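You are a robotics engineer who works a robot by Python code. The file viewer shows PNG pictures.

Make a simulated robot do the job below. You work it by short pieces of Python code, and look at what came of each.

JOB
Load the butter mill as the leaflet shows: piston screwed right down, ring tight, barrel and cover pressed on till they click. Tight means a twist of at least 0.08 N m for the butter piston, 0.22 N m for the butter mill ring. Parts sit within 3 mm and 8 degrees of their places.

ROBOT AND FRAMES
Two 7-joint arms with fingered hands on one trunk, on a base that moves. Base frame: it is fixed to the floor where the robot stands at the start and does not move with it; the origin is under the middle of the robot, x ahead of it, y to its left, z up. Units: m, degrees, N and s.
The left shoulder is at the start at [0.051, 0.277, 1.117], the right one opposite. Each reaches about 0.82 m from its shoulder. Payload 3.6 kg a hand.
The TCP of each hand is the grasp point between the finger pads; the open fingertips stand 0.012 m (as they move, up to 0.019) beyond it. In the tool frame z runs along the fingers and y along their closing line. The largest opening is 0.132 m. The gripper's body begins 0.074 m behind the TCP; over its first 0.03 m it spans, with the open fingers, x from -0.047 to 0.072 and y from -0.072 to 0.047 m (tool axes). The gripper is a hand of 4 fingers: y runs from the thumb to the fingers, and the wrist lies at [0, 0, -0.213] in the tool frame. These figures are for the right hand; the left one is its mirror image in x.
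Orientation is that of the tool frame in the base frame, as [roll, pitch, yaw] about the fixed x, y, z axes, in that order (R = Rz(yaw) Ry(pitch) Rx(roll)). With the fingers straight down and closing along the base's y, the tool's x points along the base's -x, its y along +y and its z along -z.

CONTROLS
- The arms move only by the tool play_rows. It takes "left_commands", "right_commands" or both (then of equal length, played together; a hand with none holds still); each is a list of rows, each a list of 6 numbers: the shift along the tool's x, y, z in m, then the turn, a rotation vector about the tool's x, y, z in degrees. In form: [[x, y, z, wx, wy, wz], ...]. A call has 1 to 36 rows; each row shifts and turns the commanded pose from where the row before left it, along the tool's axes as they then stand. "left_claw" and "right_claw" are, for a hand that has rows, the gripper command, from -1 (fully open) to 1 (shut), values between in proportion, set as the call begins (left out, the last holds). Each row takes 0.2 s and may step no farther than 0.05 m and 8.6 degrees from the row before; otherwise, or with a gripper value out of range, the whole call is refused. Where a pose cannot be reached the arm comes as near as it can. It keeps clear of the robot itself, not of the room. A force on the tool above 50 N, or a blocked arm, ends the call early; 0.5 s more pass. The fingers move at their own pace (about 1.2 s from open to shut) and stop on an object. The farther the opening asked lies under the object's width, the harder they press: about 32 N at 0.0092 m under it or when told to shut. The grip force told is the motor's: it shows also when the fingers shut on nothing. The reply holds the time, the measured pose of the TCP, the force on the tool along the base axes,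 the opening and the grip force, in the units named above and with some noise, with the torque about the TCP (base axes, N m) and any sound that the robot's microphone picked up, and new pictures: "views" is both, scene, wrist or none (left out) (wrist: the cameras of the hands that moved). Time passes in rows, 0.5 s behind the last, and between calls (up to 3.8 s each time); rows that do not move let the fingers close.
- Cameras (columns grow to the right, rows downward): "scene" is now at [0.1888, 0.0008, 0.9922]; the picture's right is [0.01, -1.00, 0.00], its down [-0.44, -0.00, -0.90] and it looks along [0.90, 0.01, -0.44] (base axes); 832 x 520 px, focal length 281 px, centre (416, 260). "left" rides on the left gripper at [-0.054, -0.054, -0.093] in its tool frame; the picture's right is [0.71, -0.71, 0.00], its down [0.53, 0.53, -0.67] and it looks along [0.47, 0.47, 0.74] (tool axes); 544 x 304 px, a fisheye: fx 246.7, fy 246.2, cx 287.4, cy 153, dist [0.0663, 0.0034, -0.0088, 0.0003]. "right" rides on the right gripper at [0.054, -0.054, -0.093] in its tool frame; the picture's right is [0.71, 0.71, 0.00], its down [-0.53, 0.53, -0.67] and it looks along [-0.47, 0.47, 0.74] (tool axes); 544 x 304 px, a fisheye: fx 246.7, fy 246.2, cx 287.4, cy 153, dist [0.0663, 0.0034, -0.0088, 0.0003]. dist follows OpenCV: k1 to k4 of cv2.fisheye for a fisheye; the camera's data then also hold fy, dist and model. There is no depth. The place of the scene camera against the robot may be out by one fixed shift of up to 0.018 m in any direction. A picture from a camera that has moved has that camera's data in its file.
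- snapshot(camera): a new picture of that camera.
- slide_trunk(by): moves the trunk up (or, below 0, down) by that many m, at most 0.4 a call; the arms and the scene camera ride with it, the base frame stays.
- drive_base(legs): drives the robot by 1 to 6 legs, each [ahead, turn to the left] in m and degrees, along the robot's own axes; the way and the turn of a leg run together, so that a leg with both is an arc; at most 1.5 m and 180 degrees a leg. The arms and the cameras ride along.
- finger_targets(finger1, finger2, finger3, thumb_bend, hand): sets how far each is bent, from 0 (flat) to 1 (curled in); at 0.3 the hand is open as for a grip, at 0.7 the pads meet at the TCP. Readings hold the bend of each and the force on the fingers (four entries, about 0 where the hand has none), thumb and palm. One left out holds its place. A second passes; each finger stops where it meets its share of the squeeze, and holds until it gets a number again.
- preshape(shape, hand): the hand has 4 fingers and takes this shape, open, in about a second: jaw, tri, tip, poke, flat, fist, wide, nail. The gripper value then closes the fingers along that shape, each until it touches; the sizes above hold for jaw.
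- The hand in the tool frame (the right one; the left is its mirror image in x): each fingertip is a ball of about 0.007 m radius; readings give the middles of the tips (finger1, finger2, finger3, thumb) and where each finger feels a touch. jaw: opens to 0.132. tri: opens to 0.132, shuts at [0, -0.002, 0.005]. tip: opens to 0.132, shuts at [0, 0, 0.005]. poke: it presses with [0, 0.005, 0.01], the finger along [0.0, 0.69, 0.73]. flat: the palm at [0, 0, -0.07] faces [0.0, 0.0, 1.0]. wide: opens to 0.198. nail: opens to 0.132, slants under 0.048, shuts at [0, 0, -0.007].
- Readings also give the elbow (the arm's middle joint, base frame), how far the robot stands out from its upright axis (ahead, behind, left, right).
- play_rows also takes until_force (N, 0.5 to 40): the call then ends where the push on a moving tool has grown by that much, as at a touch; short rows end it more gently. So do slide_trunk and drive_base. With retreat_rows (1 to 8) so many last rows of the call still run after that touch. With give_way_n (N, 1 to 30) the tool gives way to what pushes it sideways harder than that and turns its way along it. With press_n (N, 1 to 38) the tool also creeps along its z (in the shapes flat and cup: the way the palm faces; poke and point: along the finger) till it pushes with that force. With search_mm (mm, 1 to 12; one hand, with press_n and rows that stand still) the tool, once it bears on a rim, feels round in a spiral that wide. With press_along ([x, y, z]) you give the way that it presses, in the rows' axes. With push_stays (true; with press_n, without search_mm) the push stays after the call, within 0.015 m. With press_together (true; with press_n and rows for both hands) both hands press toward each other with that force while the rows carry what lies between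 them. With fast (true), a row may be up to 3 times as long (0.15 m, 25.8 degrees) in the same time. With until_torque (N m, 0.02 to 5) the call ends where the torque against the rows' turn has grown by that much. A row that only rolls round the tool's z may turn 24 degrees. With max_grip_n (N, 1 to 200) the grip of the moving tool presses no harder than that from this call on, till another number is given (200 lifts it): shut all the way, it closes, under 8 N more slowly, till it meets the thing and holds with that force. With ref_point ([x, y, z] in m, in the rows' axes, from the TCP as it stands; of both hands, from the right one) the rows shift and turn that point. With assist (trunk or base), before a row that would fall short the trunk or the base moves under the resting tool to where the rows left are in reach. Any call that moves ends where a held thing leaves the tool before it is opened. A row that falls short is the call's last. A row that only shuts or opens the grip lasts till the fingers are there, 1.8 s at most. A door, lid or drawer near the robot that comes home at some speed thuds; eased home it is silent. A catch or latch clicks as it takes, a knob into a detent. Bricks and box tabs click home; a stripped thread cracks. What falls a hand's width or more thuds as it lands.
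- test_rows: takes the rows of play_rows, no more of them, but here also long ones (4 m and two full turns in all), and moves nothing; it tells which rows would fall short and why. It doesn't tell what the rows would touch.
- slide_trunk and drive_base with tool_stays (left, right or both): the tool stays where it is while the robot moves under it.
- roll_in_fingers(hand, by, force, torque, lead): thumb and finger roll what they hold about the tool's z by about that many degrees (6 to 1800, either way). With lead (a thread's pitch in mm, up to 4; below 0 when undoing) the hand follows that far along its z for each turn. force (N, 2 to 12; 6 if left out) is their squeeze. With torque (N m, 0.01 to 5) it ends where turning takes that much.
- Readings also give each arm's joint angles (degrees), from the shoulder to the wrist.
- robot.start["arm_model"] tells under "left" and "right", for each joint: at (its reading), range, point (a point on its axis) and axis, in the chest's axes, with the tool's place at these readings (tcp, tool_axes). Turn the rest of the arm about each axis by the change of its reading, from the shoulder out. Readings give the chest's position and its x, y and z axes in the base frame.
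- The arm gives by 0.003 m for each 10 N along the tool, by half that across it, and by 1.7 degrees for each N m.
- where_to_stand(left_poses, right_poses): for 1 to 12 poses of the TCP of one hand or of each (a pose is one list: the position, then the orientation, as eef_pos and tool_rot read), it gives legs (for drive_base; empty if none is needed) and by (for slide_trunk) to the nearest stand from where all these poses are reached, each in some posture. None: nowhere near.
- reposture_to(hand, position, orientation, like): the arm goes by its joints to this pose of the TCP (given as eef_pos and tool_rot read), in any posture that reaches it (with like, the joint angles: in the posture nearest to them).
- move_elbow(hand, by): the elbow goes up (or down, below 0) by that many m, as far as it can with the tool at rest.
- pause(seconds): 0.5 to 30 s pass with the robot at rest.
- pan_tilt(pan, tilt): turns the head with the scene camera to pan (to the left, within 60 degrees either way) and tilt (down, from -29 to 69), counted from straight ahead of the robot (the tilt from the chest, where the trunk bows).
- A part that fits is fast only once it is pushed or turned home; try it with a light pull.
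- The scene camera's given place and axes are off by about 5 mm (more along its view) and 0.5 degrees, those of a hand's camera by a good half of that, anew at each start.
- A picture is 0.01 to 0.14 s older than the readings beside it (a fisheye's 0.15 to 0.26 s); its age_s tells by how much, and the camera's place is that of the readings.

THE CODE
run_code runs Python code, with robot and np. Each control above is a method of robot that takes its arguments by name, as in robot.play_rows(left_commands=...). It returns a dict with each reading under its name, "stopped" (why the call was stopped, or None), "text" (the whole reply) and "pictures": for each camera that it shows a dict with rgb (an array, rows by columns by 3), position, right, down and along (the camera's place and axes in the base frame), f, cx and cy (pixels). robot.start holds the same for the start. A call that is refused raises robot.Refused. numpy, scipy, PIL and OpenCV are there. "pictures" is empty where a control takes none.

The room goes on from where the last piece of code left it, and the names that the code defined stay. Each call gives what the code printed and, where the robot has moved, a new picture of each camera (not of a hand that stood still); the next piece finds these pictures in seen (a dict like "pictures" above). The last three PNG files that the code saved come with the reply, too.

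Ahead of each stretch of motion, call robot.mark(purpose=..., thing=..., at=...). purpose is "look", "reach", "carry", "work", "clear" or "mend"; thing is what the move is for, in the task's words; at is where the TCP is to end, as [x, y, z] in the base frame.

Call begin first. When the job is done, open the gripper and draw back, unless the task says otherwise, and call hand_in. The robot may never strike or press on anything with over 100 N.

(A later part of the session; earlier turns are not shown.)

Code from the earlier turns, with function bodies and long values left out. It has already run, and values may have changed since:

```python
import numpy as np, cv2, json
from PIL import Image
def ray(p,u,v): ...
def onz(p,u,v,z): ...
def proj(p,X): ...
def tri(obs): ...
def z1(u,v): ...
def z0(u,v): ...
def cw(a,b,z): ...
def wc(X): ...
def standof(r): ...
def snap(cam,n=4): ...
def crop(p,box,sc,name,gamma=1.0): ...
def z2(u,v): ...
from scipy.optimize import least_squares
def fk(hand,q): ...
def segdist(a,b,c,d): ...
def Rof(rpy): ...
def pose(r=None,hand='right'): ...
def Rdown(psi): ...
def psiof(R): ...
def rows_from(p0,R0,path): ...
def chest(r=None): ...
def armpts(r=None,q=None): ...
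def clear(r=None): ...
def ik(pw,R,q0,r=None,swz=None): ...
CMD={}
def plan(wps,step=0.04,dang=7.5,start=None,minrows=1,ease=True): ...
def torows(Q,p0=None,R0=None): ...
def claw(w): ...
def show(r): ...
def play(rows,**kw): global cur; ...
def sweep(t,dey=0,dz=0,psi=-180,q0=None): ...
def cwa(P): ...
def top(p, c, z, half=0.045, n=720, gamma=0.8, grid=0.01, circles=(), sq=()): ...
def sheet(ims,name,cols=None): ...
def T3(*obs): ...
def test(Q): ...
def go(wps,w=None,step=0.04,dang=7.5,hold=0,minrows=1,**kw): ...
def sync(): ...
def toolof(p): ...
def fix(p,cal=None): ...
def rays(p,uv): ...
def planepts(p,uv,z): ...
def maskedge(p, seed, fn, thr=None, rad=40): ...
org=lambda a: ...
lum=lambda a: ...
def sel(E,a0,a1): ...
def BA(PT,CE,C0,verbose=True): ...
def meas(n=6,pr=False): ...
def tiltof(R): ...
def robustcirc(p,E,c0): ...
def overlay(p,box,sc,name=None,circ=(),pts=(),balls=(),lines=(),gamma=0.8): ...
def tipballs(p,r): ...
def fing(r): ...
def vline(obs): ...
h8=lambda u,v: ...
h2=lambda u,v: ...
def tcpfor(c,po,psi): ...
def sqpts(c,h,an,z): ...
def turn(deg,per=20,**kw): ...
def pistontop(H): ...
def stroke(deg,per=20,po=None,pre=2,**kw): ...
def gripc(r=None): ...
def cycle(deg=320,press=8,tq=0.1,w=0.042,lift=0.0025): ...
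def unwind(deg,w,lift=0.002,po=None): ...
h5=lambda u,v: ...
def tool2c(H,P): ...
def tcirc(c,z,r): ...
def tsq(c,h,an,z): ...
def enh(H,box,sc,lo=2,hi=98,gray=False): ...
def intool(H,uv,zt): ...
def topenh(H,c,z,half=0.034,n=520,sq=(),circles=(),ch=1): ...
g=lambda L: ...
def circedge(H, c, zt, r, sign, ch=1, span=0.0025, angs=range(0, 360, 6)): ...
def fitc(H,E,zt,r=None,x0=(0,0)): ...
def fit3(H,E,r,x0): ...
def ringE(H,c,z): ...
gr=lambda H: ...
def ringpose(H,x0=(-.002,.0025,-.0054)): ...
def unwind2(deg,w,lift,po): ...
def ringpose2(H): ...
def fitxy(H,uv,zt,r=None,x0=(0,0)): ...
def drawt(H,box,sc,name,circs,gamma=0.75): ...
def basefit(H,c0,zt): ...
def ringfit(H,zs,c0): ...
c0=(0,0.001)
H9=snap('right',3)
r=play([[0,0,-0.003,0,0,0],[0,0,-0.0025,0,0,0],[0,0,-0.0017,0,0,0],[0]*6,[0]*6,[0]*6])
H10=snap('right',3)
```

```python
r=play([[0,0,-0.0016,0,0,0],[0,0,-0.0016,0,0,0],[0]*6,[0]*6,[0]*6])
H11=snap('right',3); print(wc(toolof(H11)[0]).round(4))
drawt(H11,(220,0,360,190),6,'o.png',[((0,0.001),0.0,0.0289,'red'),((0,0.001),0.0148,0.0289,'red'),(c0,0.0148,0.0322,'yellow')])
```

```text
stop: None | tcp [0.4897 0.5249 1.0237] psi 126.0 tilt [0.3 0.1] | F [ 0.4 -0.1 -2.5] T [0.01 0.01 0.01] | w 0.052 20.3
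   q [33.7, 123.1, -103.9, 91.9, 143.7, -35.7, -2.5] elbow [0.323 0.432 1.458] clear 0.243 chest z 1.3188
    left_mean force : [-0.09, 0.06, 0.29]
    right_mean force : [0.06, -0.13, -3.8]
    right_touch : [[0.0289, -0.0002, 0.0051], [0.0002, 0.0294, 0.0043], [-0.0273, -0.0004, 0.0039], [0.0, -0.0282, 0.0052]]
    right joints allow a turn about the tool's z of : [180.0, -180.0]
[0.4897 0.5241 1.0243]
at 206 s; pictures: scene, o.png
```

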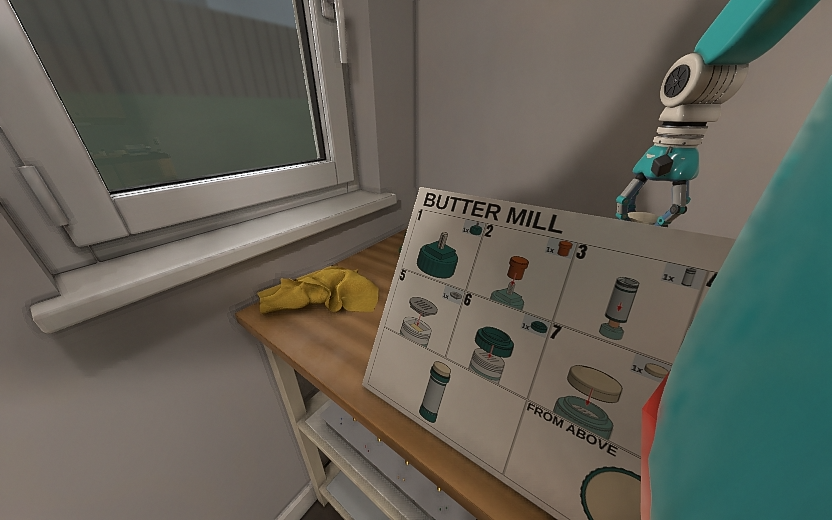

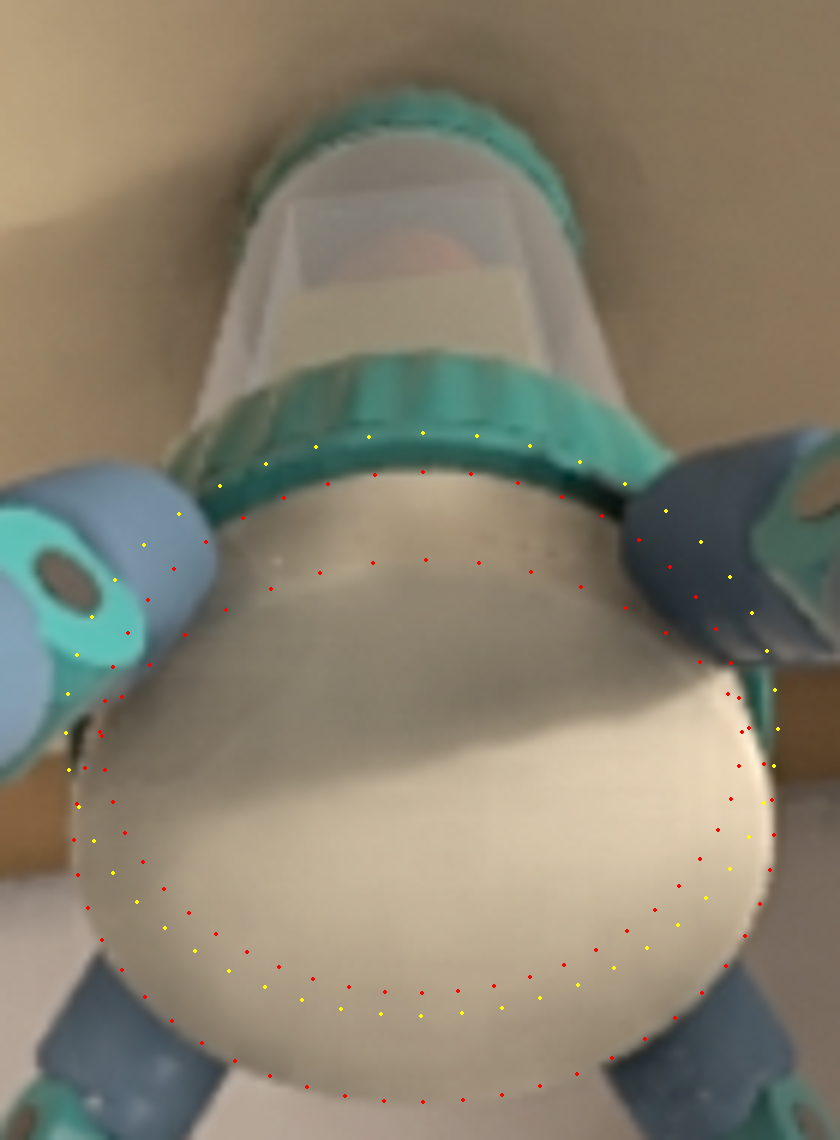

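```python
robot.mark(purpose='clear',thing='cover',at=[float(v) for v in cw(0.39,0.53,1.17)])
r=play([[0,0,0.0015,0,0,0],[0,0,0.0012,0,0,0],[0]*6,[0]*6])
print(r['right_mean force'])
if r['stopped'] is None and r['right_mean force'][2]>-2.0:
    sync(); x,y,z,ps=CMD['p']; st=[x,y,z,ps]
    Q=np.vstack([[st,st,st],plan([(x,y,1.065,ps),(x-0.03,y+0.002,1.125,ps),(0.39,0.53,1.17,ps)],0.035,7.5,start=st)])
    print(Q.round(3))
    if test(Q):
        r=play(torows(Q)+[[0]*6],right_claw=claw(0.11)); CMD['p']=Q[-1].copy()
        H12=snap('right',4); S12=snap('scene',4)
        Image.fromarray(((H12['rgb']/255.)**0.8*255).astype(np.uint8)).crop((200,40,380,220)).resize((1080,1080),Image.BICUBIC).save('o.png')
```

```text
stop: None | tcp [0.4895 0.5232 1.0213] psi 126.0 tilt [0.4 0.2] | F [ 0.7  0.5 -0.6] T [ 0.02  0.   -0.03] | w 0.052 19.7
   q [33.7, 122.9, -104.2, 91.8, 143.9, -35.4, -2.8] elbow [0.32  0.433 1.458] clear 0.243 chest z 1.3189
    left_mean force : [0.34, -0.22, -0.14]
    right_mean force : [0.2, 0.14, -1.86]
    right_touch : [[0.0292, 0.0007, 0.0048], [0.0003, 0.0288, 0.0054], [-0.028, 0.0001, 0.004], [-0.0004, -0.0276, 0.0046]]
    right joints allow a turn about the tool's z of : [180.0, -180.0]
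[0.2, 0.14, -1.86]
[[   0.489    0.523    1.021 -234.   ]
 [   0.489    0.523    1.021 -234.   ]
 [   0.489    0.523    1.021 -234.   ]
 [   0.489    0.523    1.037 -234.   ]
 [   0.489    0.523    1.069 -234.   ]
 [   0.478    0.524    1.1   -234.   ]
 [   0.458    0.525    1.127 -234.   ]
 [   0.435    0.527    1.147 -234.   ]
 [   0.405    0.529    1.164 -234.   ]
 [   0.39     0.53     1.17  -234.   ]]
right hand would fall short: row 9, 10 (row 9: joint 2 at its end (1 is at the shoulder); short by 0.019 m and 0.0 degrees; another posture of the arm reaches the last pose; with assist the robot looks for a place from which the rows are in reach)
right fingertips at the last pose, as now bent (base frame): [[1.144, 0.111, 1.165], [1.169, 0.072, 1.165], [1.13, 0.048, 1.166], [1.106, 0.086, 1.165]]
at 208 s; pictures: scene
```

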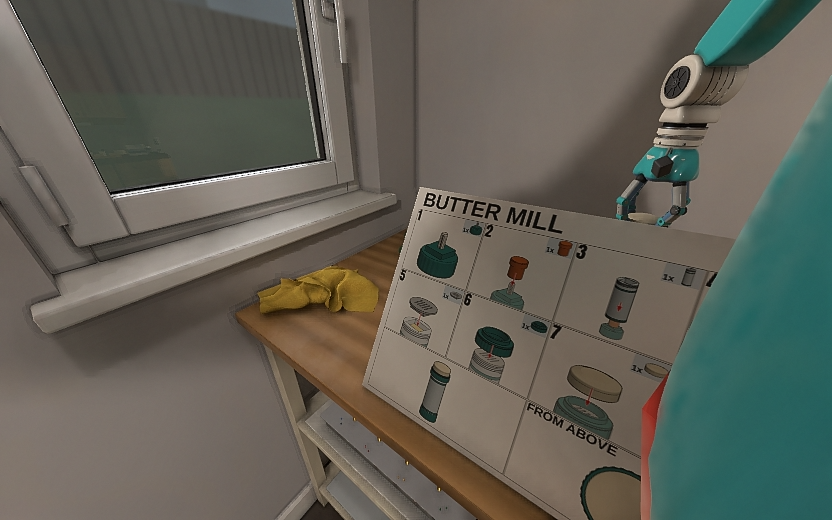

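```python
done=False
for end in [(0.42,0.50,1.15),(0.43,0.527,1.145),(0.44,0.527,1.14)]:
    Q=np.vstack([[st,st,st],plan([(x,y,1.065,ps),(x-0.02,(3*y+end[1])/4,1.112,ps),(*end,ps)],0.035,7.5,start=st)])
    if test(Q):
        robot.mark(purpose='clear',thing='cover',at=[float(v) for v in cw(*end)])
        r=play(torows(Q)+[[0]*6],right_claw=claw(0.11)); CMD['p']=Q[-1].copy(); done=True
        H12=snap('right',4); S12=snap('scene',4)
        Image.fromarray(((H12['rgb']/255.)**0.8*255).astype(np.uint8)).crop((190,20,390,220)).resize((1000,1000),Image.BICUBIC).save('o.png')
        break
print(done,end)
```

```text
right hand would fall short: row 9 (row 9: joint 2 at its end (1 is at the shoulder); short by 0.013 m and 0.0 degrees; another posture of the arm reaches the last pose; with assist the robot looks for a place from which the rows are in reach)
right fingertips at the last pose, as now bent (base frame): [[1.141, 0.068, 1.145], [1.167, 0.03, 1.145], [1.127, 0.006, 1.146], [1.104, 0.044, 1.145]]
stop: None | tcp [0.4298 0.5281 1.1446] psi 126.0 tilt [0.4 0.2] | F [-0.4  0.1  0. ] T [ 0.02 -0.01 -0.02] | w 0.1091 0.1
   q [30.7, 145.0, -88.7, 109.6, 137.2, -46.8, 7.7] elbow [0.25  0.387 1.539] clear 0.245 chest z 1.3188
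    right joints allow a turn about the tool's z of : [180.0, -190.0]
True (0.43, 0.527, 1.145)
at 211 s; pictures: scene, right, o.png
```

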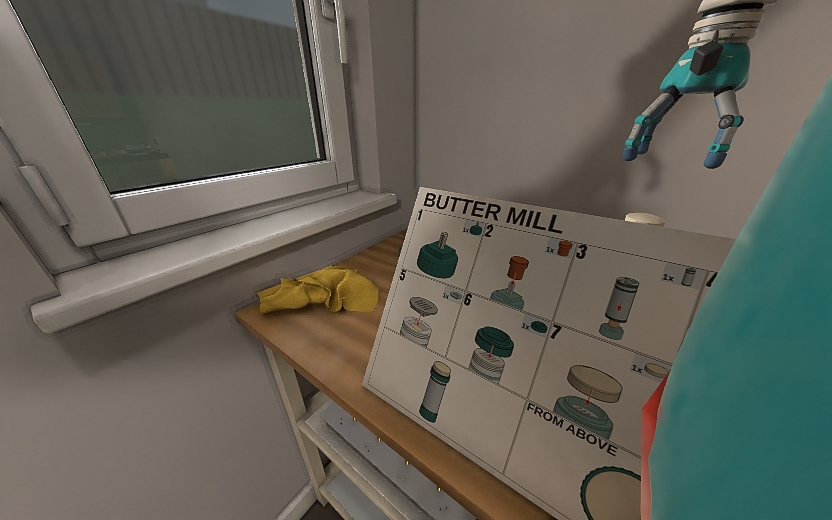

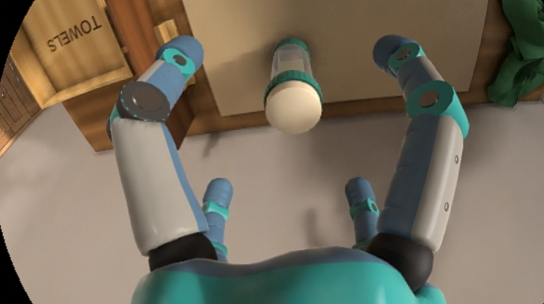

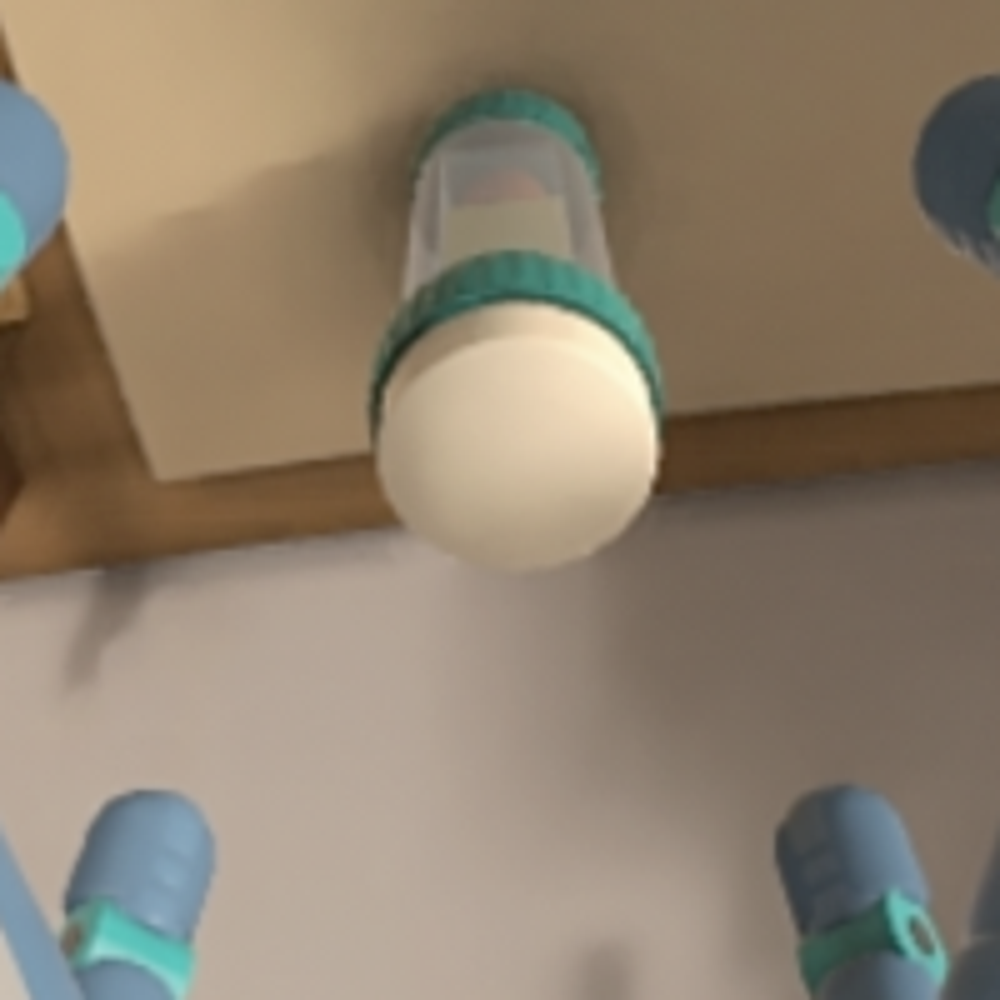

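```python
H13=snap('right',5); t,R=toolof(H13)
f=fix(H13); E=maskedge(H13,(294,110),lambda a:a[...,0],thr=150,rad=40)
E=E[(E[:,2]>=0)&(E[:,2]<=180)]
P=np.array([wc(onz(f,u,v,1.0213)) for u,v,_ in E])
s=least_squares(lambda x:np.hypot(P[:,0]-x[0],P[:,1]-x[1])-0.0289,[0.489,0.524],loss='cauchy',f_scale=3e-4); c=s.x; print('cover',c.round(4),len(E),np.median(np.abs(s.fun)).round(5))
cb=(R.T@(np.array(cw(c[0],c[1],0.85))-t)); print('base',basefit(H13,cb[:2],cb[2]))
overlay(H13,(245,25,345,145),9,'o.png',circ=[(c[0],c[1],1.0213,0.0289),(c[0],c[1],1.0065,0.0322),(c[0],c[1],0.9858,0.0321),(c[0],c[1],0.85,0.029)])
```

```text
cover [0.4906 0.5239] 31 0.00144
base (array([-0.0382,  0.0471]), np.float64(0.00032), array([0.4916, 0.5245, 0.85  ]))
at 211 s; pictures: o.png
```

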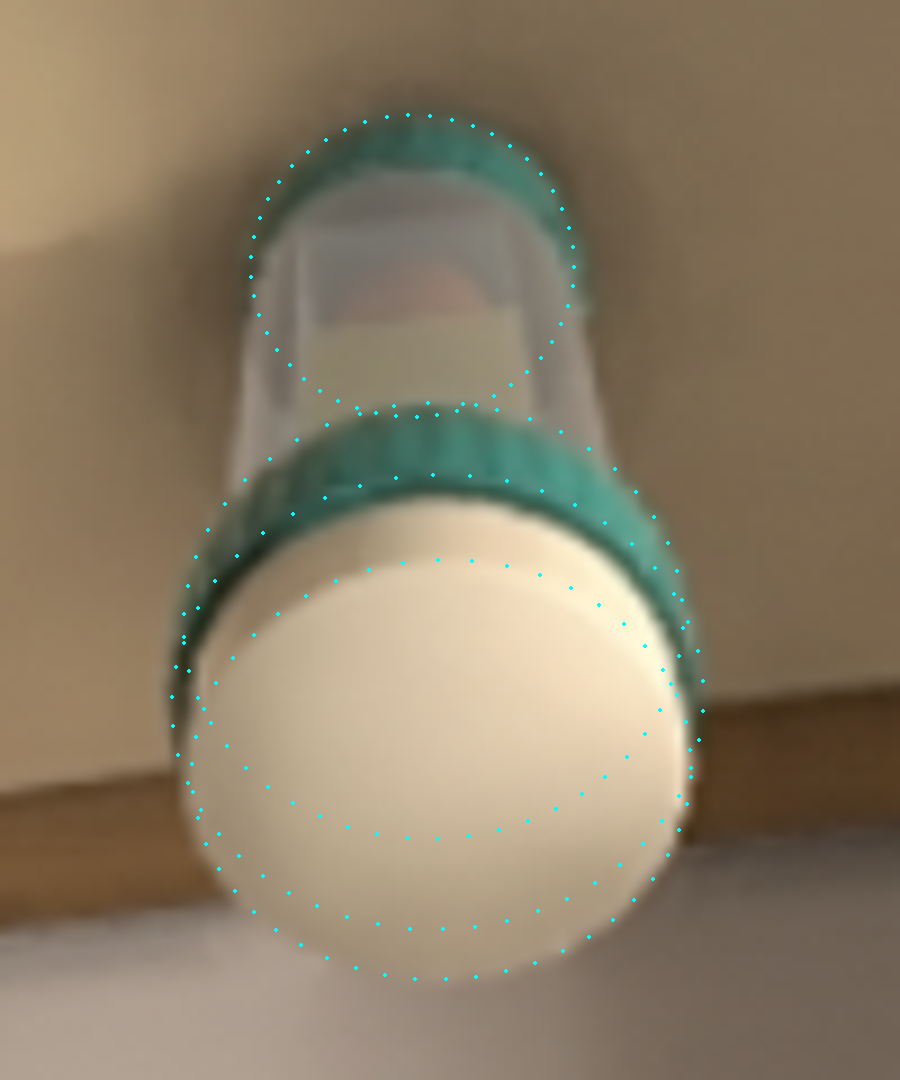

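Request:
hand_in()

```text
Handed in.
```

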